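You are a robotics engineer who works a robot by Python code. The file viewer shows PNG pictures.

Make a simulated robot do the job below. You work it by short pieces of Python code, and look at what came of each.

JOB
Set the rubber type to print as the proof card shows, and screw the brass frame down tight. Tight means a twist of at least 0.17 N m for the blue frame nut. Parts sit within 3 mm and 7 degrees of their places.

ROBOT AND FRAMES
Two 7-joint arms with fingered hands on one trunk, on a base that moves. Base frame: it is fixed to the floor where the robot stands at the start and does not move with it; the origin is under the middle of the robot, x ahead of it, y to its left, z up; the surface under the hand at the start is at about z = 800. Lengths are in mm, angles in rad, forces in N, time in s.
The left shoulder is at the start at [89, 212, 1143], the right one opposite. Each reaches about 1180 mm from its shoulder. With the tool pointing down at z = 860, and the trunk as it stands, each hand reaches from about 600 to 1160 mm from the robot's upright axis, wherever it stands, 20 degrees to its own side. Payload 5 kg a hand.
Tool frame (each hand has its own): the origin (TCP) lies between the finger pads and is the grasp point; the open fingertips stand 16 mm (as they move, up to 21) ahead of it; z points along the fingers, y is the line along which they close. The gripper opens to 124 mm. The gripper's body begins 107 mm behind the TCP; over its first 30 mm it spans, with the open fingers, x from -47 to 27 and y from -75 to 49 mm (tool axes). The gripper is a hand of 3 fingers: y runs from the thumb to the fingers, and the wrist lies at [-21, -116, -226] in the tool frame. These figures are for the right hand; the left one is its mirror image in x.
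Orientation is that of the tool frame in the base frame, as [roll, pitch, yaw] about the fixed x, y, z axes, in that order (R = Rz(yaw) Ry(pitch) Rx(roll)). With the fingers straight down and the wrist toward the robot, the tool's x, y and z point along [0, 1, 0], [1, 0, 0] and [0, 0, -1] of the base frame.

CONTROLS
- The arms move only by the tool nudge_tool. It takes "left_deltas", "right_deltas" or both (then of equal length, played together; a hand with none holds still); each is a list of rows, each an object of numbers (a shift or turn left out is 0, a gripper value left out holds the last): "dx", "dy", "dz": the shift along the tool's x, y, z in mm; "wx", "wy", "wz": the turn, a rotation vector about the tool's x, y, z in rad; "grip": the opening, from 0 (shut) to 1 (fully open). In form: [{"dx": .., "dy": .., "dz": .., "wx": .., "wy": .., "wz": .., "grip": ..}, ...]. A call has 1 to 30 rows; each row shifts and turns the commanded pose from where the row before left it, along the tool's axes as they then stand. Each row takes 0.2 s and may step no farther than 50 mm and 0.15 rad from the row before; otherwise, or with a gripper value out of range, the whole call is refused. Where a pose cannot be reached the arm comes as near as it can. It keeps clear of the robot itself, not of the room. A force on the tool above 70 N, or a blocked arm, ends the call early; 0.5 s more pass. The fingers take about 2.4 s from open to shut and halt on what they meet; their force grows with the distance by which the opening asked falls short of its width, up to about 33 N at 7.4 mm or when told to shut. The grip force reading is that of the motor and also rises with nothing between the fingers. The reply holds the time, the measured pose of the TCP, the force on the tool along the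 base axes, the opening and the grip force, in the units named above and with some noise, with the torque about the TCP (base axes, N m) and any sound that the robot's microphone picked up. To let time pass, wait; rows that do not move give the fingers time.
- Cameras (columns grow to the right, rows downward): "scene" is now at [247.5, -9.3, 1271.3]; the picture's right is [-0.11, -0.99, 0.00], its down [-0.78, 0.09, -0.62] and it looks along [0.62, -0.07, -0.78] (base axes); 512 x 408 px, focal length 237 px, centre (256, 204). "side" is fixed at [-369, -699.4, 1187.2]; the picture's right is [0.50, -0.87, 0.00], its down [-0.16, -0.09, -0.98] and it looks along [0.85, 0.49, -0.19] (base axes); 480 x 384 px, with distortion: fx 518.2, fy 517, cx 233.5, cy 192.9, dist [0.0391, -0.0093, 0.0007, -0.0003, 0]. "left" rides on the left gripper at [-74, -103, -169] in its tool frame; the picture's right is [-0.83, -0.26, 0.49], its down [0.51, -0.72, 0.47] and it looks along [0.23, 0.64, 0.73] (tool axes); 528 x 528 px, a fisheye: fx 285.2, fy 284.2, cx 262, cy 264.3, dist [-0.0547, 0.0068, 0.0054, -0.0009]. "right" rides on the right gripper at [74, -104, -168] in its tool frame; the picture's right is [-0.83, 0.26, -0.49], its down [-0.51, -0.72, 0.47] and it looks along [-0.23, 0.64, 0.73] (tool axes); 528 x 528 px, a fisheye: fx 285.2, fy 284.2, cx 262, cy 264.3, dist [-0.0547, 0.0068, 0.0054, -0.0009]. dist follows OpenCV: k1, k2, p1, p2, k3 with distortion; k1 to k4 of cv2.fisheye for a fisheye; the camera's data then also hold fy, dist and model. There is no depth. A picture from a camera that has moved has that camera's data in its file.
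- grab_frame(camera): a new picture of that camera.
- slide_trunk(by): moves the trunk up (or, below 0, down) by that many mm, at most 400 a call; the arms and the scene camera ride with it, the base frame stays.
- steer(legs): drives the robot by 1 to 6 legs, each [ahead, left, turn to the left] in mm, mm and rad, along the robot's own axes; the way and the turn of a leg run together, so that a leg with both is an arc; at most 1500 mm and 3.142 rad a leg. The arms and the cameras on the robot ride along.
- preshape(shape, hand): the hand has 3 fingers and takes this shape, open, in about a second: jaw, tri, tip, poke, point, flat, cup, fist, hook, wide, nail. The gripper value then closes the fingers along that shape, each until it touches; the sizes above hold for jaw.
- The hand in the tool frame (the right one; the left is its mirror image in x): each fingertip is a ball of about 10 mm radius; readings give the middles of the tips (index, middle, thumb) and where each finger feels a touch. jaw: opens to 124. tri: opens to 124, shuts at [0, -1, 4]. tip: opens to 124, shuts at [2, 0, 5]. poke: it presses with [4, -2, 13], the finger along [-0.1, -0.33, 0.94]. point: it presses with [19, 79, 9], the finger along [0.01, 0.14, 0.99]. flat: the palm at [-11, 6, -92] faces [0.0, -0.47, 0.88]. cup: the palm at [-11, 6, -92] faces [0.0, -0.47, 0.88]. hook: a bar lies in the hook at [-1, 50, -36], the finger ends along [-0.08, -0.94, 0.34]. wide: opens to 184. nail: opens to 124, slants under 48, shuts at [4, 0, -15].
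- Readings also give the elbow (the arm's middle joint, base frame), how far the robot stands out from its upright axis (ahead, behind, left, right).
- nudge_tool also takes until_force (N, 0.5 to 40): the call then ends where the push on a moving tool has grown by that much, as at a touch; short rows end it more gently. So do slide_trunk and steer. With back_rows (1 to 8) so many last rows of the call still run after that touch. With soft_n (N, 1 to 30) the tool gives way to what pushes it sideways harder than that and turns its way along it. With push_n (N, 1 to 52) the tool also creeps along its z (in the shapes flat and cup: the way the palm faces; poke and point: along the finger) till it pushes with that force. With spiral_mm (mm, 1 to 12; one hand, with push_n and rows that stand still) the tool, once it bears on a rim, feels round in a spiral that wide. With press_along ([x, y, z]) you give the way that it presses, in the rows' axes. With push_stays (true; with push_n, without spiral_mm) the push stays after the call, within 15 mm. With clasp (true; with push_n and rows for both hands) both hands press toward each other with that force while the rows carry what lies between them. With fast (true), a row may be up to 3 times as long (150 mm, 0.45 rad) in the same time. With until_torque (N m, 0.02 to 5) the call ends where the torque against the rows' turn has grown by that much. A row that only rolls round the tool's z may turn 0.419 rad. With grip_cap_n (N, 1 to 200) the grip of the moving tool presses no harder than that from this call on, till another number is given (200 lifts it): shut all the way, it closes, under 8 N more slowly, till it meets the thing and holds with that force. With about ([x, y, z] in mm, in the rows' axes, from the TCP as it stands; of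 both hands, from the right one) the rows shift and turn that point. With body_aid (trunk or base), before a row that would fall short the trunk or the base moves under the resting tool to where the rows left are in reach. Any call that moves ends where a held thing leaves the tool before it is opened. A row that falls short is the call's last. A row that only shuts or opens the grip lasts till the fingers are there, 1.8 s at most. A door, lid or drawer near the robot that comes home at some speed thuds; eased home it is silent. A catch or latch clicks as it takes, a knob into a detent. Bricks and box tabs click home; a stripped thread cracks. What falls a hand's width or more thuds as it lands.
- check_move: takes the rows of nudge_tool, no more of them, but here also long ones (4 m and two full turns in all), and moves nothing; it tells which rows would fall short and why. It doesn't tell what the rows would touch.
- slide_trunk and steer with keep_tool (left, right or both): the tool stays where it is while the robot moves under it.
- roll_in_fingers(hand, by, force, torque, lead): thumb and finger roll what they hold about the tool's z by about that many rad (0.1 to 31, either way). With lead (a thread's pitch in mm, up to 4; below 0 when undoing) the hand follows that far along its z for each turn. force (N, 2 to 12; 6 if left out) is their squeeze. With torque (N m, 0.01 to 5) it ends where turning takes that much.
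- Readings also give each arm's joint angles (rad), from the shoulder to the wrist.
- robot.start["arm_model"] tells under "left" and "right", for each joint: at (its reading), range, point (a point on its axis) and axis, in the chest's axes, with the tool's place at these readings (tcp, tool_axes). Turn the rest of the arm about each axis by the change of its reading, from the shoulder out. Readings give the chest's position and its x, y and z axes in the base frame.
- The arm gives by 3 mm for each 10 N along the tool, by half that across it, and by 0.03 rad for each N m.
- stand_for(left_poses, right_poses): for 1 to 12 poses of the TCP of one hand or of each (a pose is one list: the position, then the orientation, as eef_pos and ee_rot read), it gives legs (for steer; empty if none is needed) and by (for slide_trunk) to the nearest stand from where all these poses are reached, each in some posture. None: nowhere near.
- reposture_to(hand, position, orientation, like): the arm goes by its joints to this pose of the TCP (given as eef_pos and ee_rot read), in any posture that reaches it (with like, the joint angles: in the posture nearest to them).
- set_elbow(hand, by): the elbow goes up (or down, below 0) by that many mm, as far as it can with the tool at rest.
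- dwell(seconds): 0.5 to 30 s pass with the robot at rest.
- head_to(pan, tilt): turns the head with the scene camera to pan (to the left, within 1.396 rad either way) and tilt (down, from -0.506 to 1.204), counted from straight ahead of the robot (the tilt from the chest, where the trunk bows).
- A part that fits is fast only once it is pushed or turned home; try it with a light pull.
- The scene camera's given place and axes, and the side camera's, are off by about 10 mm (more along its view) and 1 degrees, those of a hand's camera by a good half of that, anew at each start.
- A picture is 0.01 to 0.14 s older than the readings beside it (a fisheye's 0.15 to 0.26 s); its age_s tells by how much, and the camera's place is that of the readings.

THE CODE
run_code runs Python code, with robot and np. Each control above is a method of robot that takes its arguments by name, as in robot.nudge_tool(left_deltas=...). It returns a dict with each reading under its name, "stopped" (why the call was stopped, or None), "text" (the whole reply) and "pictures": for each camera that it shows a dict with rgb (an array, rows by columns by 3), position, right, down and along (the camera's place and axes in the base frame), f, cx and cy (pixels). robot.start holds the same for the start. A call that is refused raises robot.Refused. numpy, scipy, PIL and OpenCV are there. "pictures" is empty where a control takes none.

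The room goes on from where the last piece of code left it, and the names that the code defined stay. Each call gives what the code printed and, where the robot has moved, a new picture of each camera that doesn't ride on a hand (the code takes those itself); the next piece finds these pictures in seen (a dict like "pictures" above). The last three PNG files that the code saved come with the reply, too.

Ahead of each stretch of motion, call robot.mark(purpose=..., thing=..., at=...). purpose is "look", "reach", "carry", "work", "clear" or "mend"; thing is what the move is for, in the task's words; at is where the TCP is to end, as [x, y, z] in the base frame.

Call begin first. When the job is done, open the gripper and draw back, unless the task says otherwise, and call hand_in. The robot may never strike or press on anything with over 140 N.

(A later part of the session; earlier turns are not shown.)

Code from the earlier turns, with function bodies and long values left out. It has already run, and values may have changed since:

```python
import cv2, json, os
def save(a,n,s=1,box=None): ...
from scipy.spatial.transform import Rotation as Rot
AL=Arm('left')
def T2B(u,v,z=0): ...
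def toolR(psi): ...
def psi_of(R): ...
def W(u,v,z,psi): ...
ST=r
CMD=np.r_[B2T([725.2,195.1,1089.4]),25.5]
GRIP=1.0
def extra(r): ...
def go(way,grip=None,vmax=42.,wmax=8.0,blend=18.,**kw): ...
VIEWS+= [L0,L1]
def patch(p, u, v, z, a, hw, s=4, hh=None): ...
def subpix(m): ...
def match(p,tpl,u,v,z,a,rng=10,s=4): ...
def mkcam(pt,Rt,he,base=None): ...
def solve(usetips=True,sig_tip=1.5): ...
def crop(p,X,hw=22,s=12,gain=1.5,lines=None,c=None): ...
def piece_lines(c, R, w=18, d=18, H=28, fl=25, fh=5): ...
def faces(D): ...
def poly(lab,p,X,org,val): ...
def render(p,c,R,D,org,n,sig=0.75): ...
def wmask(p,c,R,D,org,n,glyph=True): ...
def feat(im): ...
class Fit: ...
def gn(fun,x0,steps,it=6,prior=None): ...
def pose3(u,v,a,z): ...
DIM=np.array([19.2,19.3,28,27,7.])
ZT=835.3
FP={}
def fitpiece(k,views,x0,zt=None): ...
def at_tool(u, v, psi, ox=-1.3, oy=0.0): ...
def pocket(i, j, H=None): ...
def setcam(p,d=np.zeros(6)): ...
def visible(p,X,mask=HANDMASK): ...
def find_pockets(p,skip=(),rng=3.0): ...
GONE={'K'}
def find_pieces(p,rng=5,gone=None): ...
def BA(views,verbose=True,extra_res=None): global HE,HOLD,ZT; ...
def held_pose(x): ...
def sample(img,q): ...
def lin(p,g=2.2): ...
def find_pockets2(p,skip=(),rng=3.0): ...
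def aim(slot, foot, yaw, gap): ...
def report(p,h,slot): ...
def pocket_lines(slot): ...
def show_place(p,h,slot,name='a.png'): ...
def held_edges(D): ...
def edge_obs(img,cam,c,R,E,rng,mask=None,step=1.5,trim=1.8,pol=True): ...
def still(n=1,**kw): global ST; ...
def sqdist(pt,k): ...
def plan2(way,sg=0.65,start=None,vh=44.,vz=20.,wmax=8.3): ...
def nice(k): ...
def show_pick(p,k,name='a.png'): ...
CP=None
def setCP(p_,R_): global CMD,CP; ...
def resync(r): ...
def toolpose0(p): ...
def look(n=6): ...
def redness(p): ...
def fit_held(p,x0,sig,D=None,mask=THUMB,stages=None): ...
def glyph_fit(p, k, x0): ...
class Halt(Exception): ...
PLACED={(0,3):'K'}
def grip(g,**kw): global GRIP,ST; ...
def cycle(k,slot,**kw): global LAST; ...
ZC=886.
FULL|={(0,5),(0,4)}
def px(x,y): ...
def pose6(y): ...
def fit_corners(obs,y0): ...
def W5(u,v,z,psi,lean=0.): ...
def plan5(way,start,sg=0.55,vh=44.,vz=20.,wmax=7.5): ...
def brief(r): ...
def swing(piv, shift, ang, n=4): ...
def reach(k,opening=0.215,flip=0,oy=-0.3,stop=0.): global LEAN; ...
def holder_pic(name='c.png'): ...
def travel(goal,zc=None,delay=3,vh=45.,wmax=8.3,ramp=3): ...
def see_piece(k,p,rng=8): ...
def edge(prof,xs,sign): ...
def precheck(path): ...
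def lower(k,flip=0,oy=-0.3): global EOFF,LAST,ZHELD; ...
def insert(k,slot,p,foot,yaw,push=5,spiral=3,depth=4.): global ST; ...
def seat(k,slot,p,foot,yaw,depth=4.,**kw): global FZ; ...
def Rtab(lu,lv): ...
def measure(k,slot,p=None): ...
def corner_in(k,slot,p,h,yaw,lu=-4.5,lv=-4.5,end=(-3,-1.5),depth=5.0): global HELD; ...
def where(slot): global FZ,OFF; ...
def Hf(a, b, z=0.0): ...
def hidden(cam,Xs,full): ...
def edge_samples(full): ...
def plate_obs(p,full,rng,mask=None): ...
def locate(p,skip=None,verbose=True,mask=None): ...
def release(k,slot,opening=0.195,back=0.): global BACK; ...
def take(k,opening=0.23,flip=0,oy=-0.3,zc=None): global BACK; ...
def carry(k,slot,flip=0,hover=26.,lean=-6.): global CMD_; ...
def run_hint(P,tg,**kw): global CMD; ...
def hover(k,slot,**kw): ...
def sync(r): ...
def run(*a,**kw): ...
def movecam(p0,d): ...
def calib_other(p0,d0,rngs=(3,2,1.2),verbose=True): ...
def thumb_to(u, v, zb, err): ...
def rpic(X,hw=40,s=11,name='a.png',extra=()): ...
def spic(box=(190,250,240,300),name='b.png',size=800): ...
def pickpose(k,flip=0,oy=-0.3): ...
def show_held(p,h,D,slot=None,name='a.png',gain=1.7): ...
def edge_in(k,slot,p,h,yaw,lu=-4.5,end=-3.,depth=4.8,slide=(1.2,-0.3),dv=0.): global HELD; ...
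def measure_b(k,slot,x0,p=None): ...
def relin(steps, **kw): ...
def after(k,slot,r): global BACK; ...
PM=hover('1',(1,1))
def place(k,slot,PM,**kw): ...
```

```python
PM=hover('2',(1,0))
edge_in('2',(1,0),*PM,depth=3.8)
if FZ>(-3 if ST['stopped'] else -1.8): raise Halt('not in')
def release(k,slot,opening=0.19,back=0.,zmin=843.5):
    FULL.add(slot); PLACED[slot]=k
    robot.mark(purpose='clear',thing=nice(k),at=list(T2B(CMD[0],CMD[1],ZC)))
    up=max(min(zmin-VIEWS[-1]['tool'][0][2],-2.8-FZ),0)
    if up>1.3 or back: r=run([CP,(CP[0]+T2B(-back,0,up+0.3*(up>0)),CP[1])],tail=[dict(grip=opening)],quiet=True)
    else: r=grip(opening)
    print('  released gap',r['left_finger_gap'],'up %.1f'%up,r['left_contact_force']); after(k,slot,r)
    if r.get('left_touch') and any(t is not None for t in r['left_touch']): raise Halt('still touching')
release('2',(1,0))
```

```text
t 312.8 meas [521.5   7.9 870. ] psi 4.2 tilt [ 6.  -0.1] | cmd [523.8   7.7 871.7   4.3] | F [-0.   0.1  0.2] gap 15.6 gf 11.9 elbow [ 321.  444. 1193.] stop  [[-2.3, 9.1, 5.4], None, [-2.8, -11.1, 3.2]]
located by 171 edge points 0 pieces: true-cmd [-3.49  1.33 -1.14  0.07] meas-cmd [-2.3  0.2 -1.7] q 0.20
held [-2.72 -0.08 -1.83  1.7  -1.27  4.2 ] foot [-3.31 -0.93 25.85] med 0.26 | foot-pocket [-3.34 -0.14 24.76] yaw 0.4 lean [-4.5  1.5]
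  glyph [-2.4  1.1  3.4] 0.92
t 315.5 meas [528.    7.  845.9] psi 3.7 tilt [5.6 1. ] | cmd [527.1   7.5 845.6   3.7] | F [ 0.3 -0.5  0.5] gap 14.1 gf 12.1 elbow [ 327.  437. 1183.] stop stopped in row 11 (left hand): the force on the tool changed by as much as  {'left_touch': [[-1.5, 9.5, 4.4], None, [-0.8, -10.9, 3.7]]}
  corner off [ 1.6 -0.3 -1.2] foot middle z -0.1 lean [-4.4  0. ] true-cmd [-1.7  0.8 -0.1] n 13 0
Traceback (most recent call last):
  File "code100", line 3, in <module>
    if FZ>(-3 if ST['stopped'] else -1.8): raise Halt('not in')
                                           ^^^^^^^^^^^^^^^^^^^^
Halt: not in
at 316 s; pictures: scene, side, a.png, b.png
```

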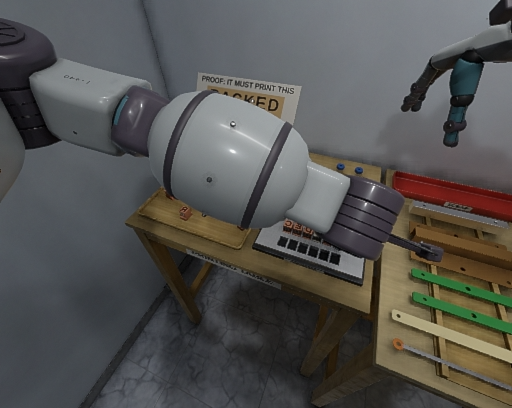

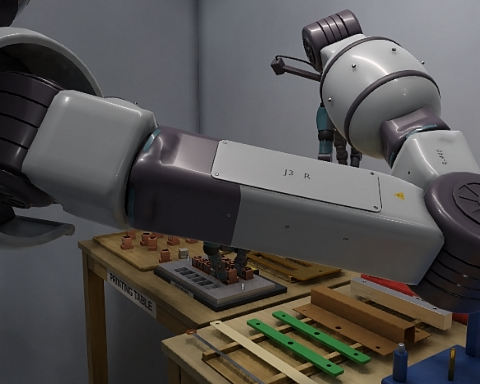

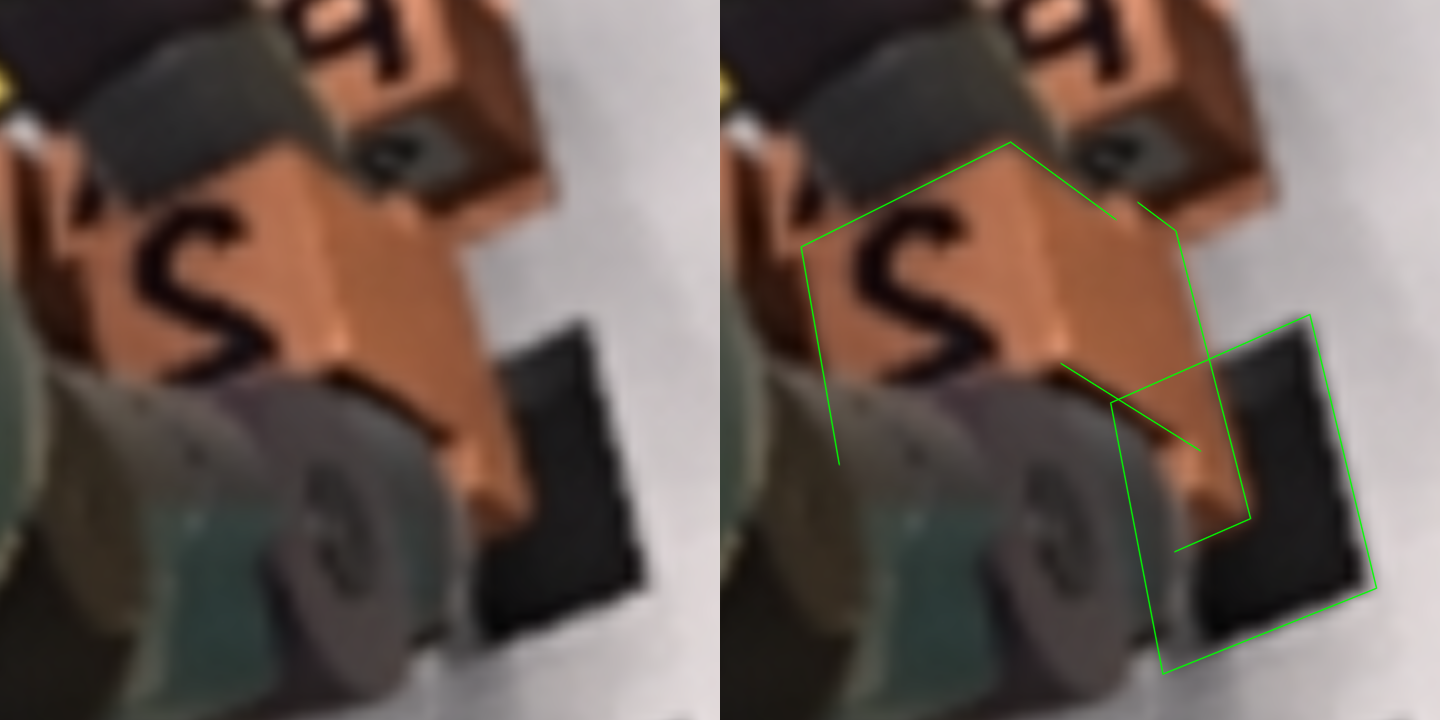

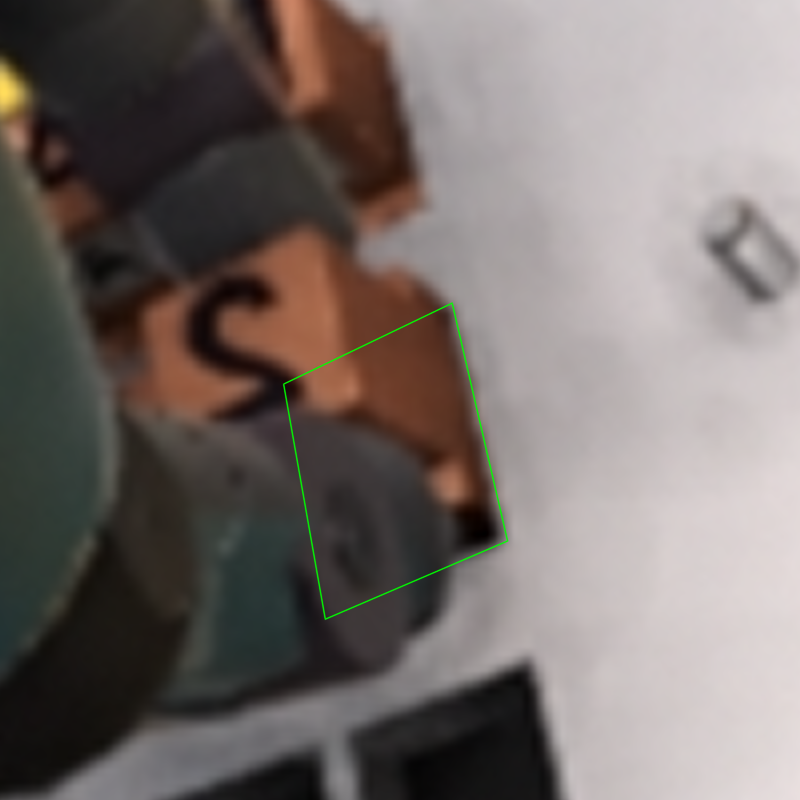

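```python
PM=measure('2',(1,0)); print(ST['left_fingertips'])
```

```text
located by 162 edge points 0 pieces: true-cmd [-1.69  0.83 -0.13 -0.01] meas-cmd [ 0.9 -0.4  0.3] q 0.25
held [-3.08  0.13 -1.9   1.39  4.44  6.11] foot [-0.9  -0.42 25.71] med 0.19 | foot-pocket [ 1.93  2.09 -0.2 ] yaw -2.1 lean [-4.3 -5.4]
  glyph [-2.4  0.9  4.3] 0.91
[[-3.6, 15.8, 5.4], [13.2, -2.1, -71.8], [-1.7, -19.1, 4.1]]
at 316 s; pictures: a.png
```

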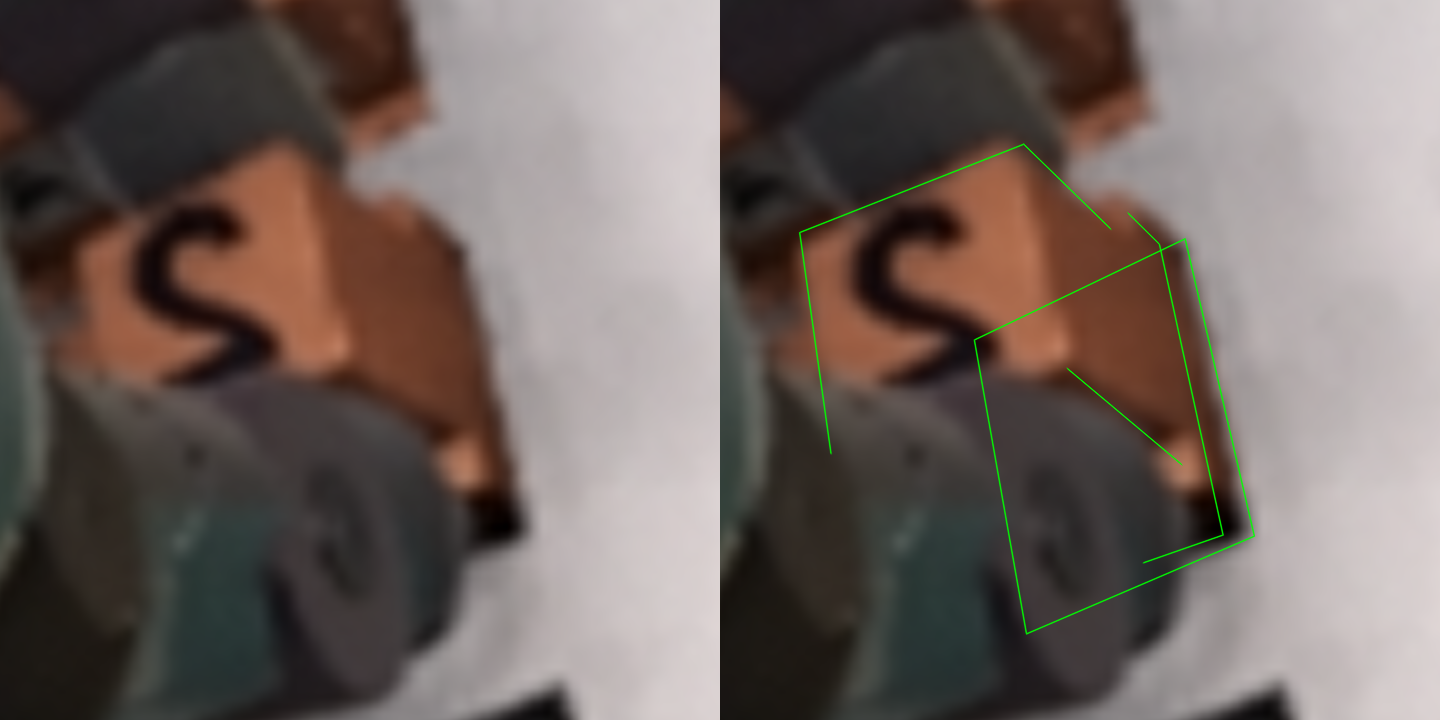

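```python
r=relin([(-1.0,-0.1,0.4,0),(-2.2,-0.2,0.4,0),(-2.8,-0.2,-0.3,0),(-2.7,-0.2,-1.2,0.4),(-2.5,-0.2,-2.1,1.0),(-2.4,-0.2,-3.0,1.5)])
where((1,0)); spic((205,255,255,305),'c.png')
```

```text
t 317.2 meas [525.2   5.7 844.4] psi 3.8 tilt [5.2 1.3] | cmd [524.7   7.3 844.2   3.7] | F [2.6 1.3 1. ] gap 13.7 gf 12.3 elbow [ 328.  435. 1181.] stop stopped in row 6 (left hand): the force on the tool changed by as much as w {'left_touch': [[-2.2, 10.0, 5.1], None, [-1.0, -10.1, 2.9]]}
  corner off [-2.  -1.  -2.4] foot middle z -1.5 lean [-3.8 -0.2] true-cmd [-2.7  0.3 -0.2] n 12 0
at 317 s; pictures: scene, side, b.png, c.png
```

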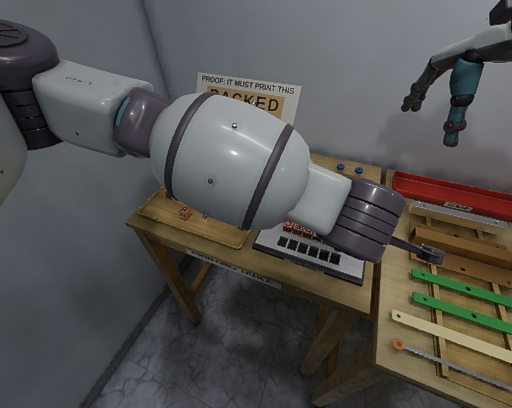

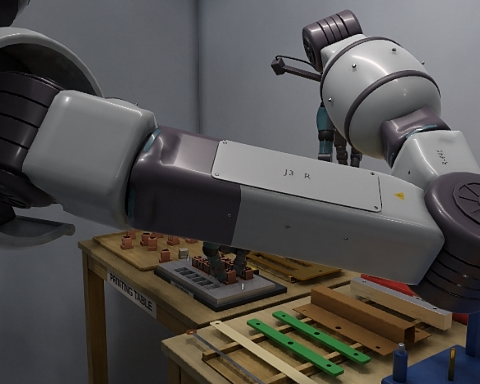

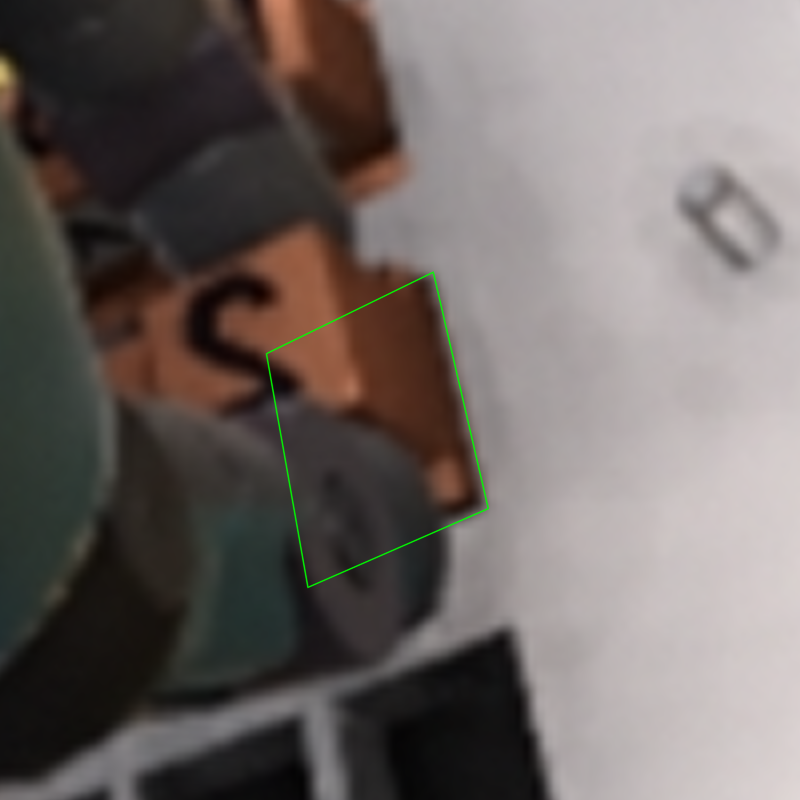

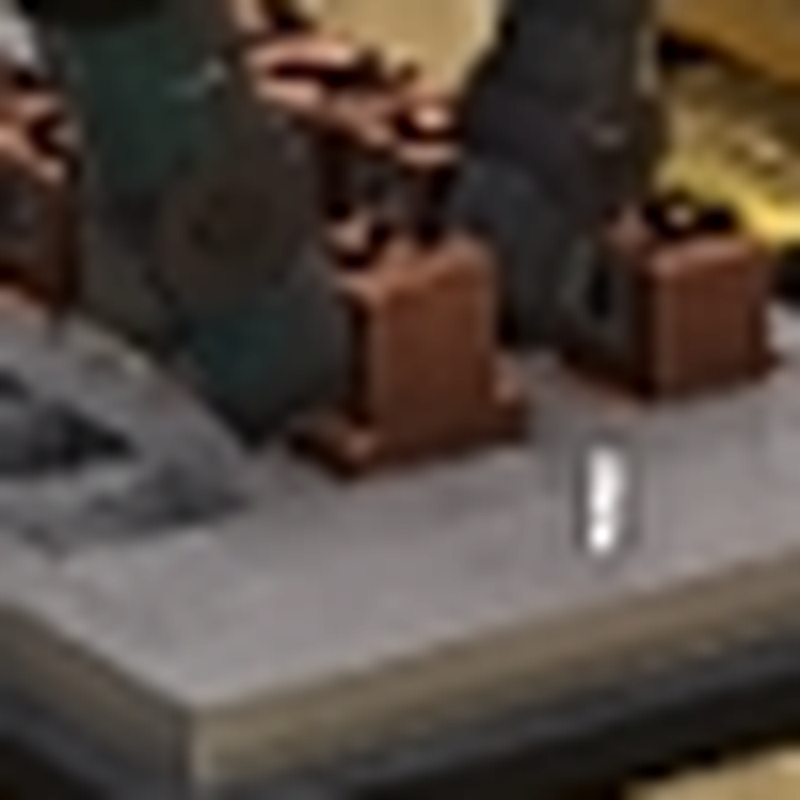

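```python
r=relin([(1.0,0.5,-0.5,0.3),(1.4,0.7,-1.4,0.8),(1.4,0.7,-2.0,1.2)],f=6)
where((1,0))
def release(k,slot,opening=0.19,back=0.,zmin=843.5):
    FULL.add(slot); PLACED[slot]=k
    robot.mark(purpose='clear',thing=nice(k),at=list(T2B(CMD[0],CMD[1],ZC)))
    up=max(min(zmin-VIEWS[-1]['tool'][0][2],-2.8-FZ),0)
    if up>1.3 or back: r=run([CP,(CP[0]+T2B(-back,0,up+0.3*(up>0)),CP[1])],tail=[dict(grip=opening)],quiet=True)
    else: r=grip(opening)
    print('  released gap',r['left_finger_gap'],'up %.1f'%up,r['left_contact_force']); after(k,slot,r)
    if r.get('left_touch') and any(t is not None for t in r['left_touch']): raise Halt('still touching')
if FZ>-2: raise Halt('not in')
release('2',(1,0)); spic((205,255,255,305),'c.png')
```

```text
t 318.3 meas [524.3   8.1 841.3] psi 3.7 tilt [3.3 1.4] | cmd [526.7   8.  842.    3.7] | F [ 1.4 -0.1  0.2] gap 13.7 gf 11.7 elbow [ 328.  435. 1181.] stop  {'left_touch': [[-2.4, 9.1, 5.5], None, [-0.7, -9.9, 4.0]]}
  corner off [-1.5 -0.1 -3.8] foot middle z -3.2 lean [-2.2 -0.3] true-cmd [-3.4  0.4  0.4] n 13 0
  grip gap 23.7 gf 0.0 touch None tips [[-2.7, 21.9, 5.6], [-0.2, -22.2, 3.3]] F [0.0, 0.0, 0.7]
  released gap 23.7 up 0.4 [0.0, 0.0, 0.7]
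  tips from the seated top [[19.5, 1.5, -2.7], [-24.7, 1.1, -3.1]] clearance index 1.9 thumb 5.9 behind 1.7 None
at 320 s; pictures: scene, side, b.png, c.png
```

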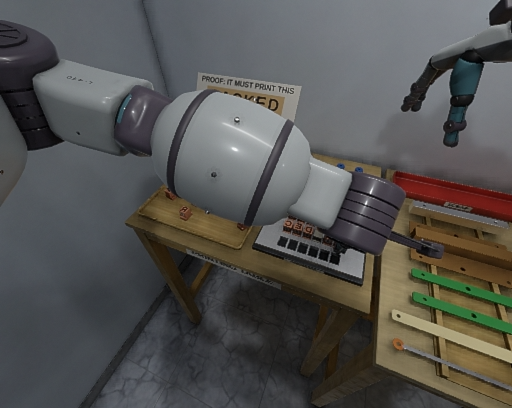

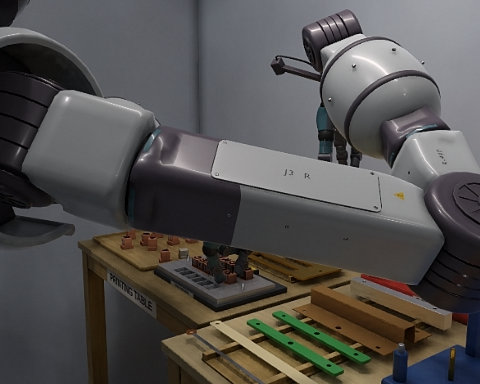

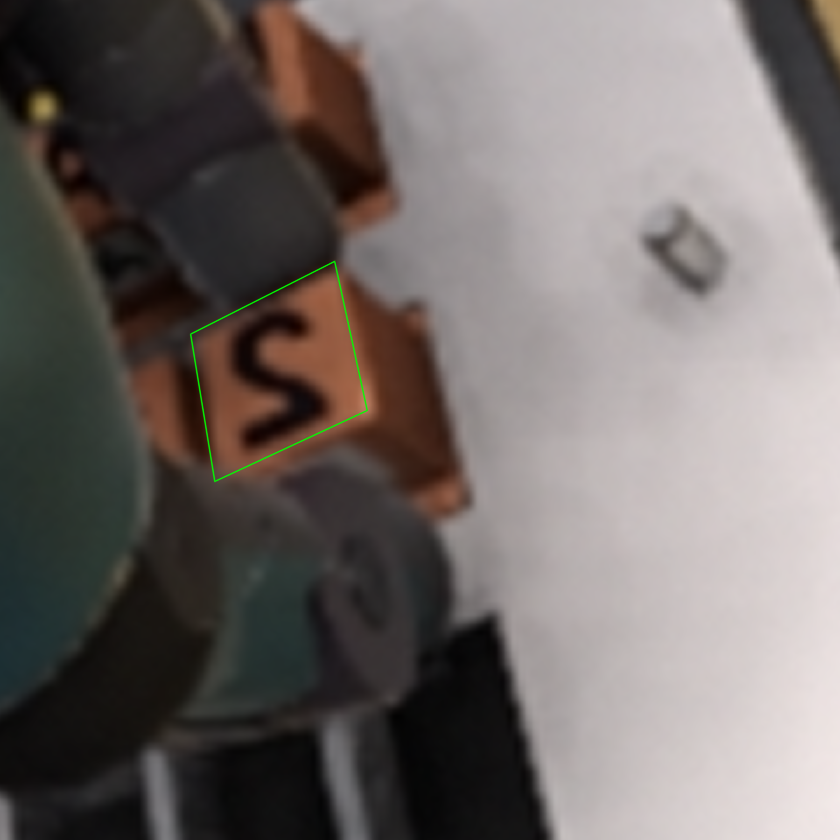

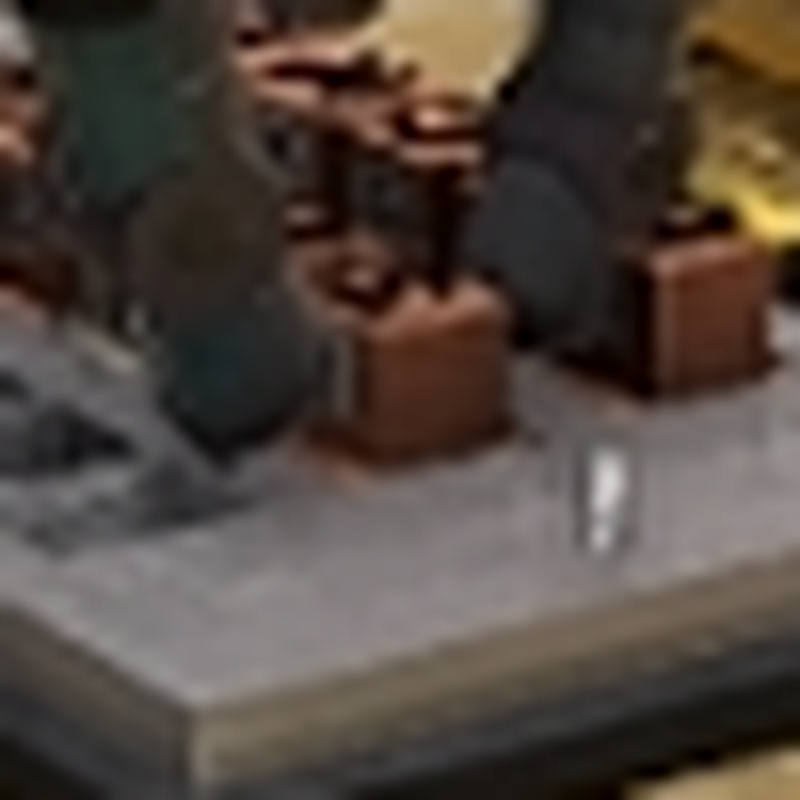

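```python
BACK=0.
print({k:np.round(v,1).tolist() for k,v in FP.items() if k not in GONE})
def sq(u,v,a,l,w):
    d=np.array([np.cos(np.radians(a)),np.sin(np.radians(a))]); n=np.array([-d[1],d[0]]); c=np.array([u,v])
    return np.array([c+d*l/2+n*w/2,c+d*l/2-n*w/2,c-d*l/2-n*w/2,c-d*l/2+n*w/2])
def traymap(picks,name='a.png'):
    s=4; im=np.full((1000,1300,3),255,np.uint8); f=lambda P:np.round(np.c_[(520-P[:,1])*s,(700-P[:,0])*s]).astype(np.int32)
    for k,(u,v,a) in FP.items():
        if k in GONE: continue
        cv2.polylines(im,[f(sq(u,v,a,28,20))],True,(200,150,150),1); cv2.polylines(im,[f(sq(u,v,a,20,20))],True,(200,0,0),2); cv2.putText(im,k,tuple(int(x) for x in f(np.array([[u,v]]))[0]-[12,-8]),0,0.8,(0,0,0),2)
    for k,flip,op,oy in picks:
        t=pickpose(k,flip,oy); d=np.array([np.cos(np.radians(t[3])),np.sin(np.radians(t[3]))]); y=op*62+10.2
        for sg in (1,-1):
            for e,rr in ((0,10),(4,10)): cv2.circle(im,tuple(int(x) for x in f((t[:2]+sg*d*(y+e))[None])[0]),rr*s,(0,0,255) if sg>0 else (0,160,0),1)
    save(im,name)
traymap([('4',0,0.18,-0.3),('b1',0,0.23,-0.3),('A3',0,0.23,-0.3),('V',0,0.23,-0.3),('A2',0,0.19,-0.3),('J',0,0.23,-0.3)])
```

```text
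{'7': [641.6, 484.8, 0.9], 'F': [641.6, 437.9, 3.3], '4': [647.6, 393.5, -82.0], 'T': [640.8, 344.2, 179.1], '3': [587.2, 438.2, -0.2], 'J': [592.3, 356.6, 11.8], 'V': [527.5, 474.3, -100.0], 'B': [532.9, 391.3, -7.3], 'A2': [528.1, 346.9, -124.1], 'A3': [504.7, 235.8, -201.2], 'R': [479.0, 391.6, -5.4], 'b1': [553.1, 234.2, -105.8]}
at 320 s; pictures: a.png
```

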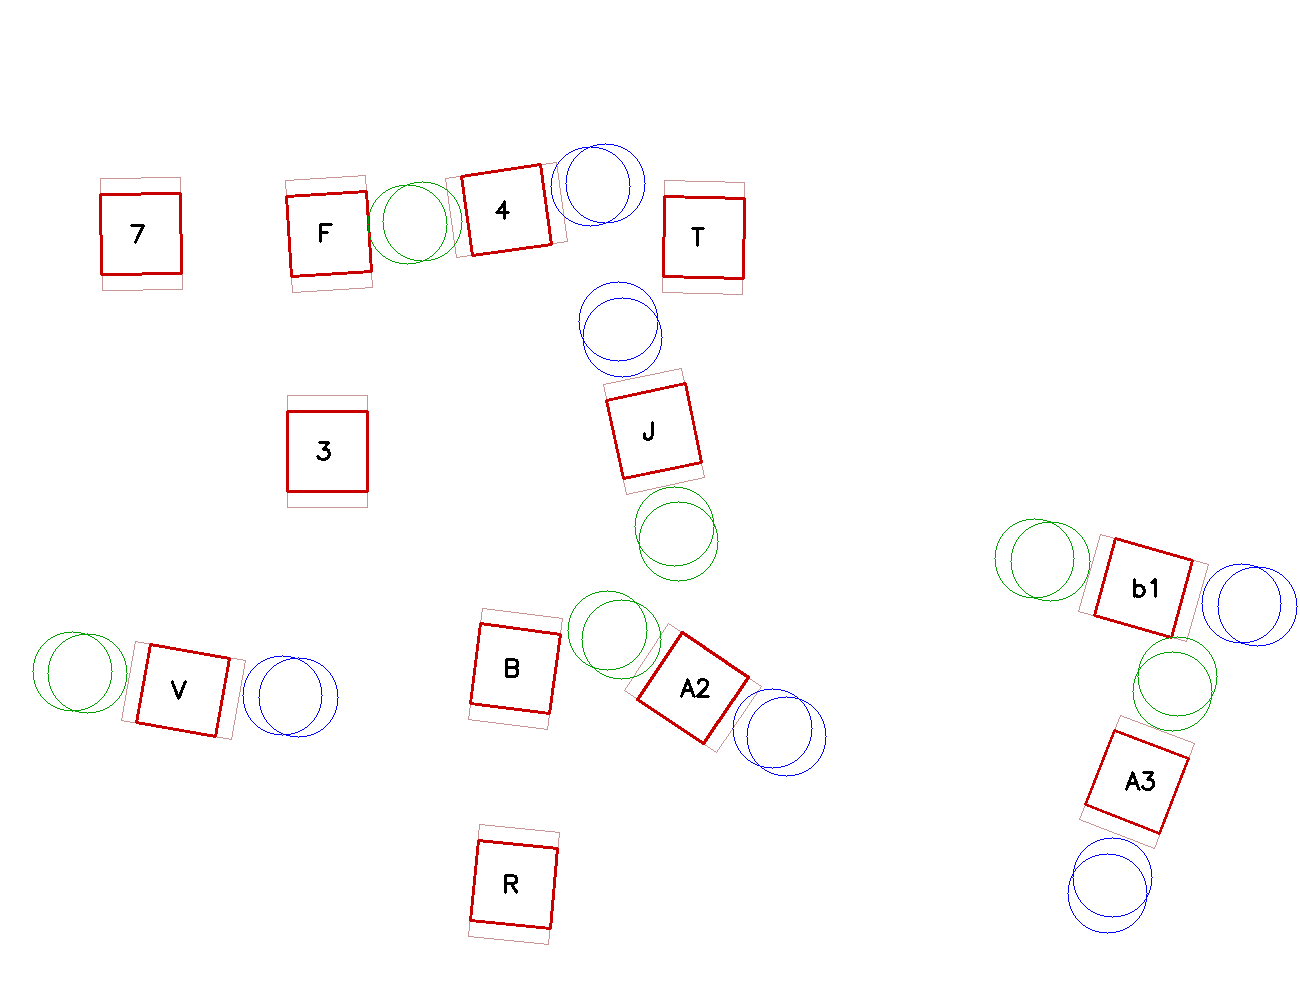

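```python
def reach(k,opening=0.23,flip=0,oy=-0.3,zc=None):
    global BACK
    t=pickpose(k,flip,oy); robot.mark(purpose='reach',thing=nice(k),at=list(T2B(*t[:3])))
    up=t.copy(); up[2]=ZT+26
    path=travel(up,zc or ZC-6,2)
    path[1:4,0]-=BACK; BACK=0.
    path=np.vstack([path[:1],path[:1]+(path[1]-path[0])*[1,1,0.5,1],path[1:2]+[0,0,3,0],path[2:]])
    rv=Rot.from_matrix(CP[1]@toolR(CMD[3]).T).as_rotvec(); fr=[1,1,1,0.6,0.25,0.05]+[0]*60
    P=[(W(*w)[0],Rot.from_rotvec(rv*fr[i]).as_matrix()@W(*w)[1]) for i,w in enumerate(path)]
    if abs(up[3])>100: precheck(path)
    r=run([w if i>5 else P[i] for i,w in enumerate(path)],{4:opening} if abs(opening-GRIP)>0.012 else None)
    print('  joints',r['left_joint angles'],'margin %.2f'%AL.margin(np.array(r['left_joint angles'])).min(),r['left_fingertips'][::2])
    if r['stopped']: raise Halt('reach stopped')
reach('4',opening=0.19,oy=-0.8)
p=look(6); locate(p)
L=[]
for k in('4','F','T','J','3'): L+=piece_lines(*pose3(*FP[k],ZT),*DIM)[:1]
save(crop(p,None,90,5,1.7,L,c=(280,335)),'a.png'); holder_pic()
```

```text
t 323.8 meas [648.1 393.3 857.8] psi -78.5 tilt [ 0.  -0.1] | cmd [649.2 393.  857.3 -78.5] | F [ 0.  -0.1  0.3] gap 23.2 gf 0.1 elbow [ 208.  565. 1116.] stop  {}
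  joints [2.107, 0.572, -1.611, 1.223, 2.173, -1.267, -1.285] margin 0.69 [[-2.7, 21.9, 5.6], [-0.4, -22.0, 3.9]]
located by 152 edge points 9 pieces: true-cmd [ 0.12 -0.29  1.17 -0.04] meas-cmd [-1.1  0.3  0.5] q 0.34
at 324 s; pictures: scene, side, a.png, c.png
```

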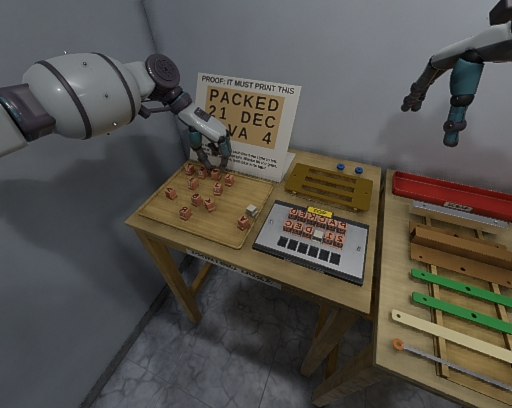

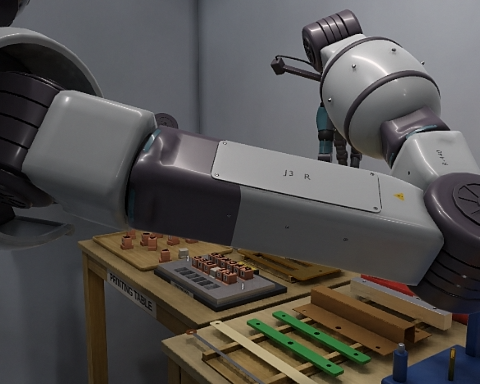

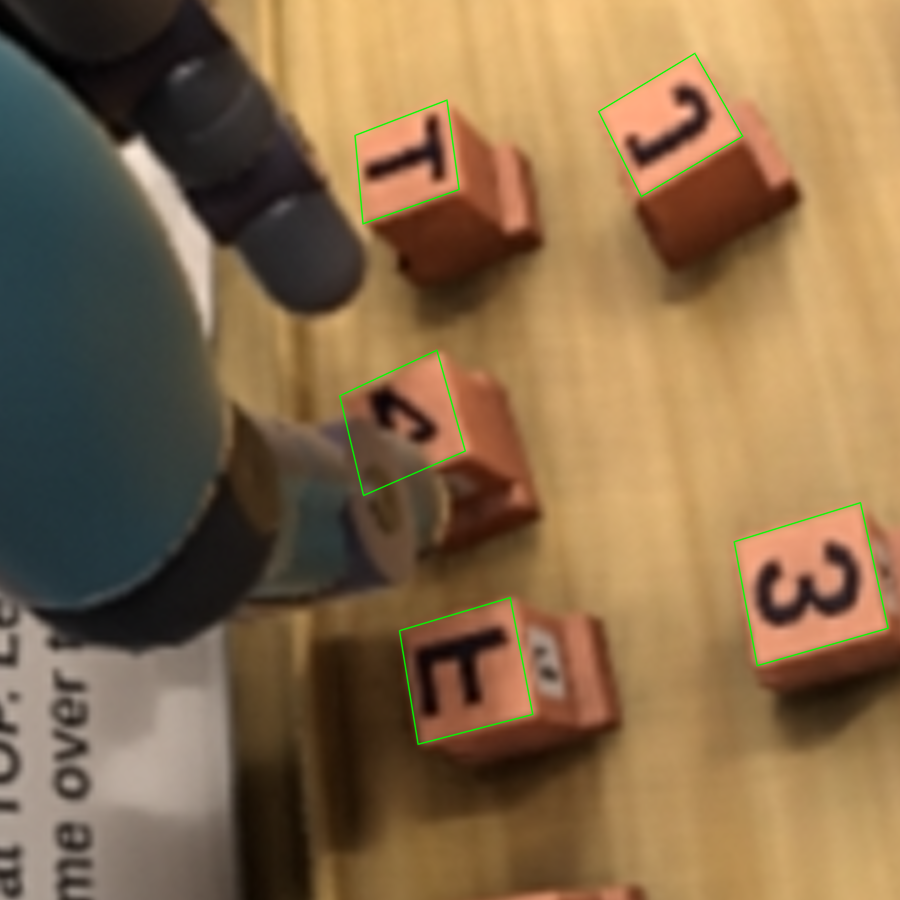

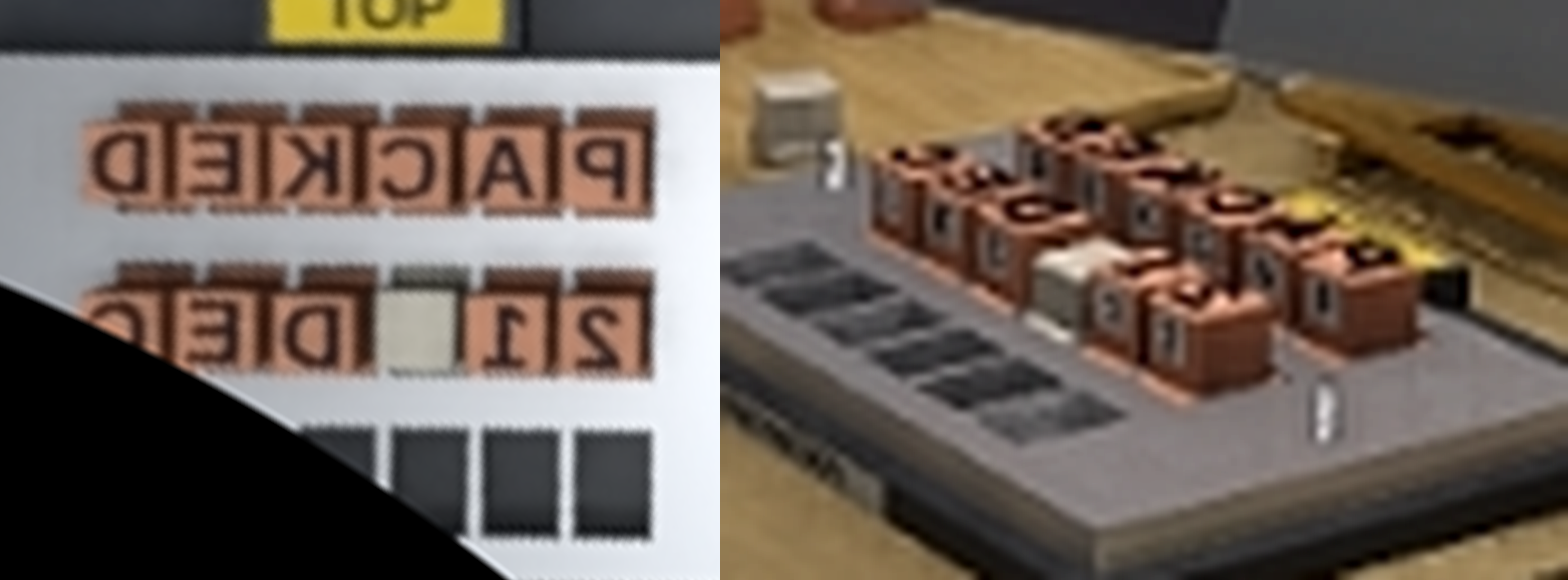

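```python
lower('4',0,-1.5)
p=VIEWS[-1]; save(crop(p,None,90,5,1.7,L,c=(280,335)),'a.png')
```

```text
camera ok true-cmd [ 0.1 -0.3  1.2]
t 326.6 meas [646.2 392.7 831.4] psi -78.5 tilt [ 0.  -0.1] | cmd [649.3 392.6 831.3 -78.5] | F [-0.5  0.1  0.3] gap 14.9 gf 11.8 elbow [ 206.  568. 1103.] stop  {'left_touch': [[-2.4, 10.4, 5.2], None, [-0.1, -10.1, 3.0]]}
  ZHELD -0.1
at 327 s; pictures: scene, side, d.png, a.png
```

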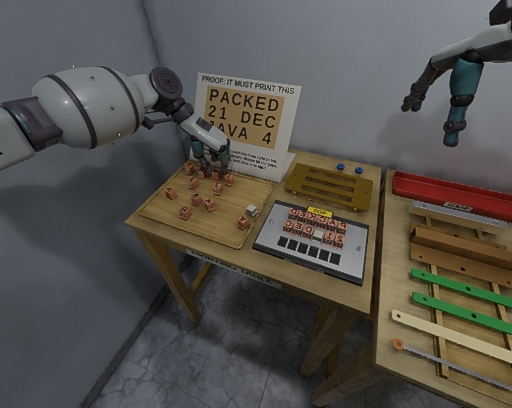

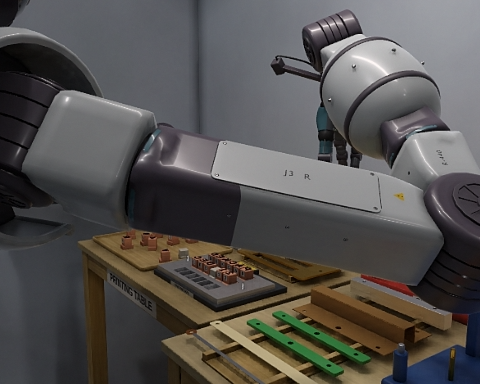

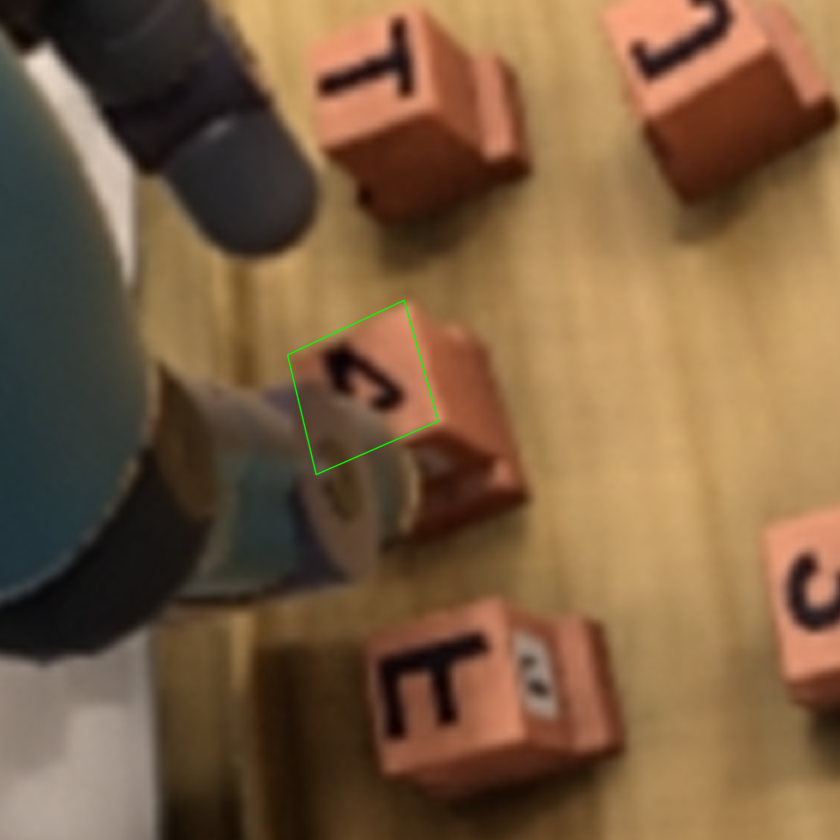

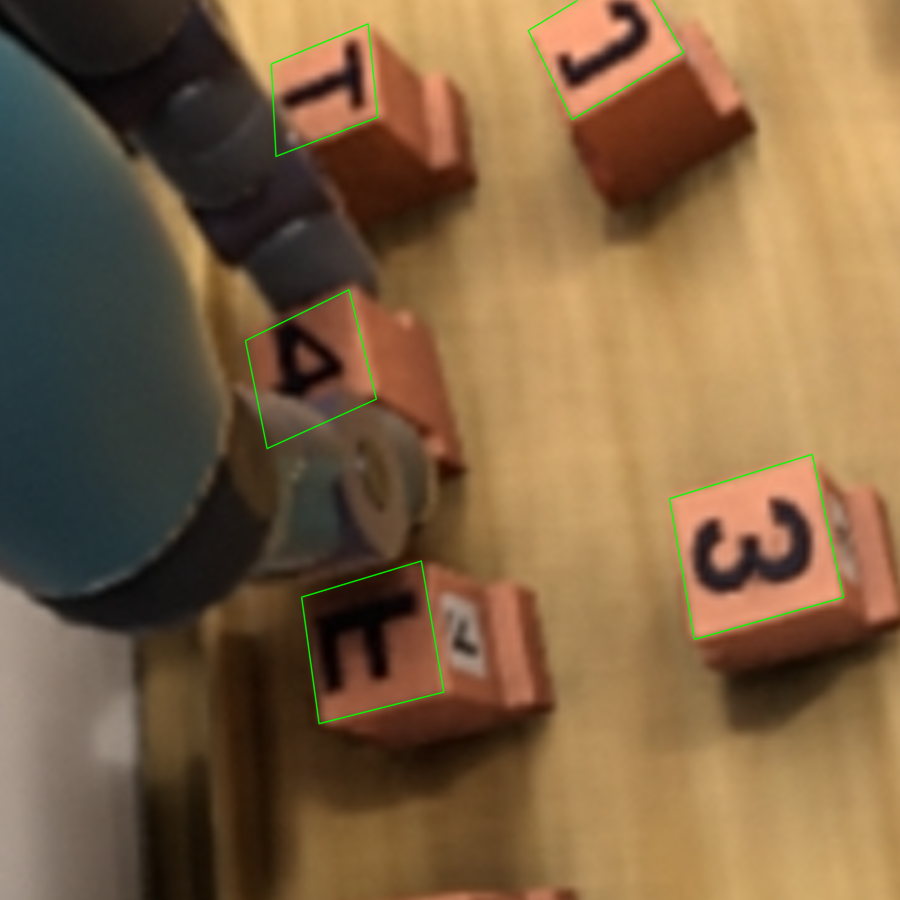

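```python
PM=hover('4',(2,5))
place('4',(2,5),PM,depth=4.3)
```

```text
t 330.4 meas [481.3 128.2 872.4] psi 4.1 tilt [ 6.3 -0.1] | cmd [482.1 127.7 873.6   4.2] | F [ 0.2  0.2 -0.3] gap 15.3 gf 11.9 elbow [ 218.  558. 1186.] stop  [[-2.0, 9.9, 5.2], None, [-0.8, -10.8, 2.2]]
located by 138 edge points 0 pieces: true-cmd [-3.52  0.73 -0.77  0.04] meas-cmd [-0.8  0.5 -1.2] q 0.22
held [-0.83  0.16  0.06  1.26 -1.84  4.24] foot [-1.7  -0.48 27.74] med 0.16 | foot-pocket [-2.89  0.87 25.27] yaw 0.2 lean [-5.3  2.1]
  glyph [-0.8  1.6  2.7] 0.92
t 333.0 meas [485.3 126.7 848.7] psi 3.9 tilt [5.3 1.9] | cmd [486.3 126.1 847.8   3.6] | F [-0.8  0.3  2.5] gap 15.4 gf 11.8 elbow [ 230.  546. 1170.] stop stopped in row 10 (left hand): the force on the tool changed by as much as  {'left_touch': [[-2.2, 10.2, 4.9], None, [-0.2, -10.2, 3.0]]}
  corner off [ 2.6  0.9 -0.9] foot middle z 0.2 lean [-4.4 -0.2] true-cmd [-1.7  1.5 -0.3] n 9 0
Traceback (most recent call last):
  File "code107", line 2, in <module>
    place('4',(2,5),PM,depth=4.3)
    ~~~~~^^^^^^^^^^^^^^^^^^^^^^^^
  File "code99", line 3, in place
    if FZ>(-3.5 if ST['stopped'] else -1.8): raise Halt('not in')
                                             ^^^^^^^^^^^^^^^^^^^^
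Halt: not in
at 333 s; pictures: scene, side, a.png, b.png
```

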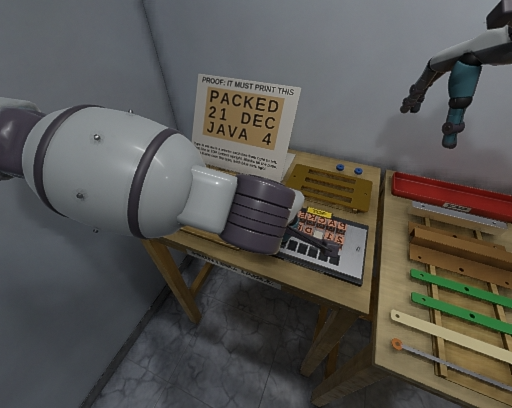

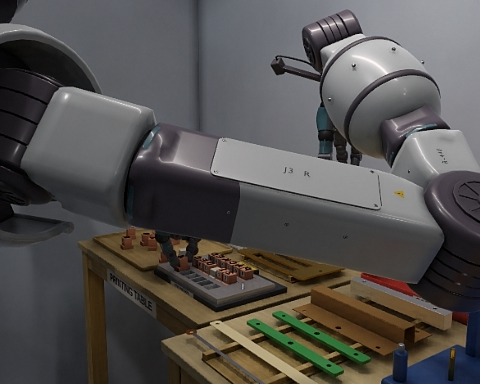

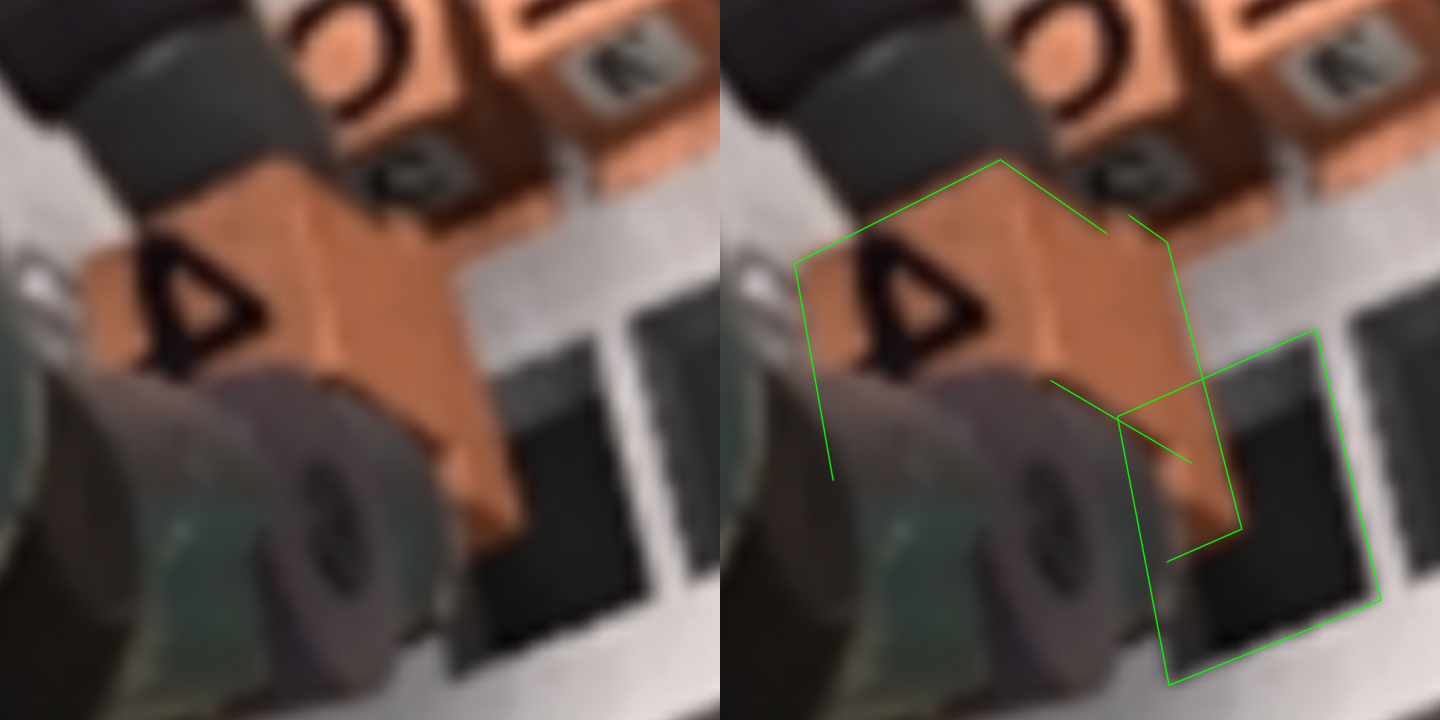

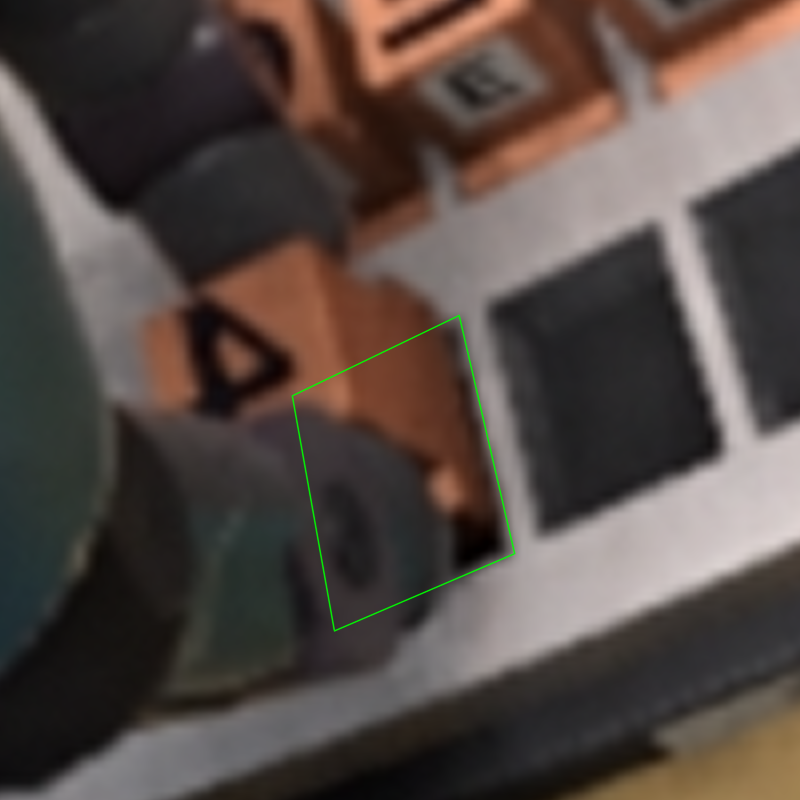

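```python
r=relin([(-0.7,-0.4,1.6,0),(-1.5,-0.75,1.6,0),(-1.6,-0.75,0.4,0),(-1.8,-0.75,-0.6,0),(-2.2,-0.7,-1.4,0),(-2.4,-0.7,-2.1,0.5),(-2.3,-0.7,-2.8,1.0),(-2.2,-0.7,-3.4,1.5)],f=5)
where((2,5))
if FZ>(-3 if ST['stopped'] else -1.8): raise Halt('not in')
release('4',(2,5))
```

```text
t 335.1 meas [484.3 126.3 843.8] psi 3.9 tilt [3.6 1.9] | cmd [484.8 125.4 844.1   3.6] | F [ 0.8 -1.6  0.2] gap 14.2 gf 12.0 elbow [ 232.  546. 1169.] stop  {'left_touch': [[-0.9, 9.7, 5.2], None, [-0.9, -9.8, 4.0]]}
  corner off [-0.3 -0.4 -4.5] foot middle z -3.7 lean [-2.9 -0.2] true-cmd [-2.4  0.9 -0.4] n 9 0
  grip gap 22.5 gf 0.1 touch None tips [[-1.8, 21.9, 5.3], [-0.4, -23.0, 3.4]] F [0.4, 0.2, 0.3]
  released gap 22.5 up 0.0 [0.4, 0.2, 0.3]
  tips from the seated top [[20.3, 0.8, -0.3], [-24.7, -0.8, -1.5]] clearance index 2.7 thumb 5.9 behind 2.3 None
at 337 s; pictures: scene, side, b.png
```

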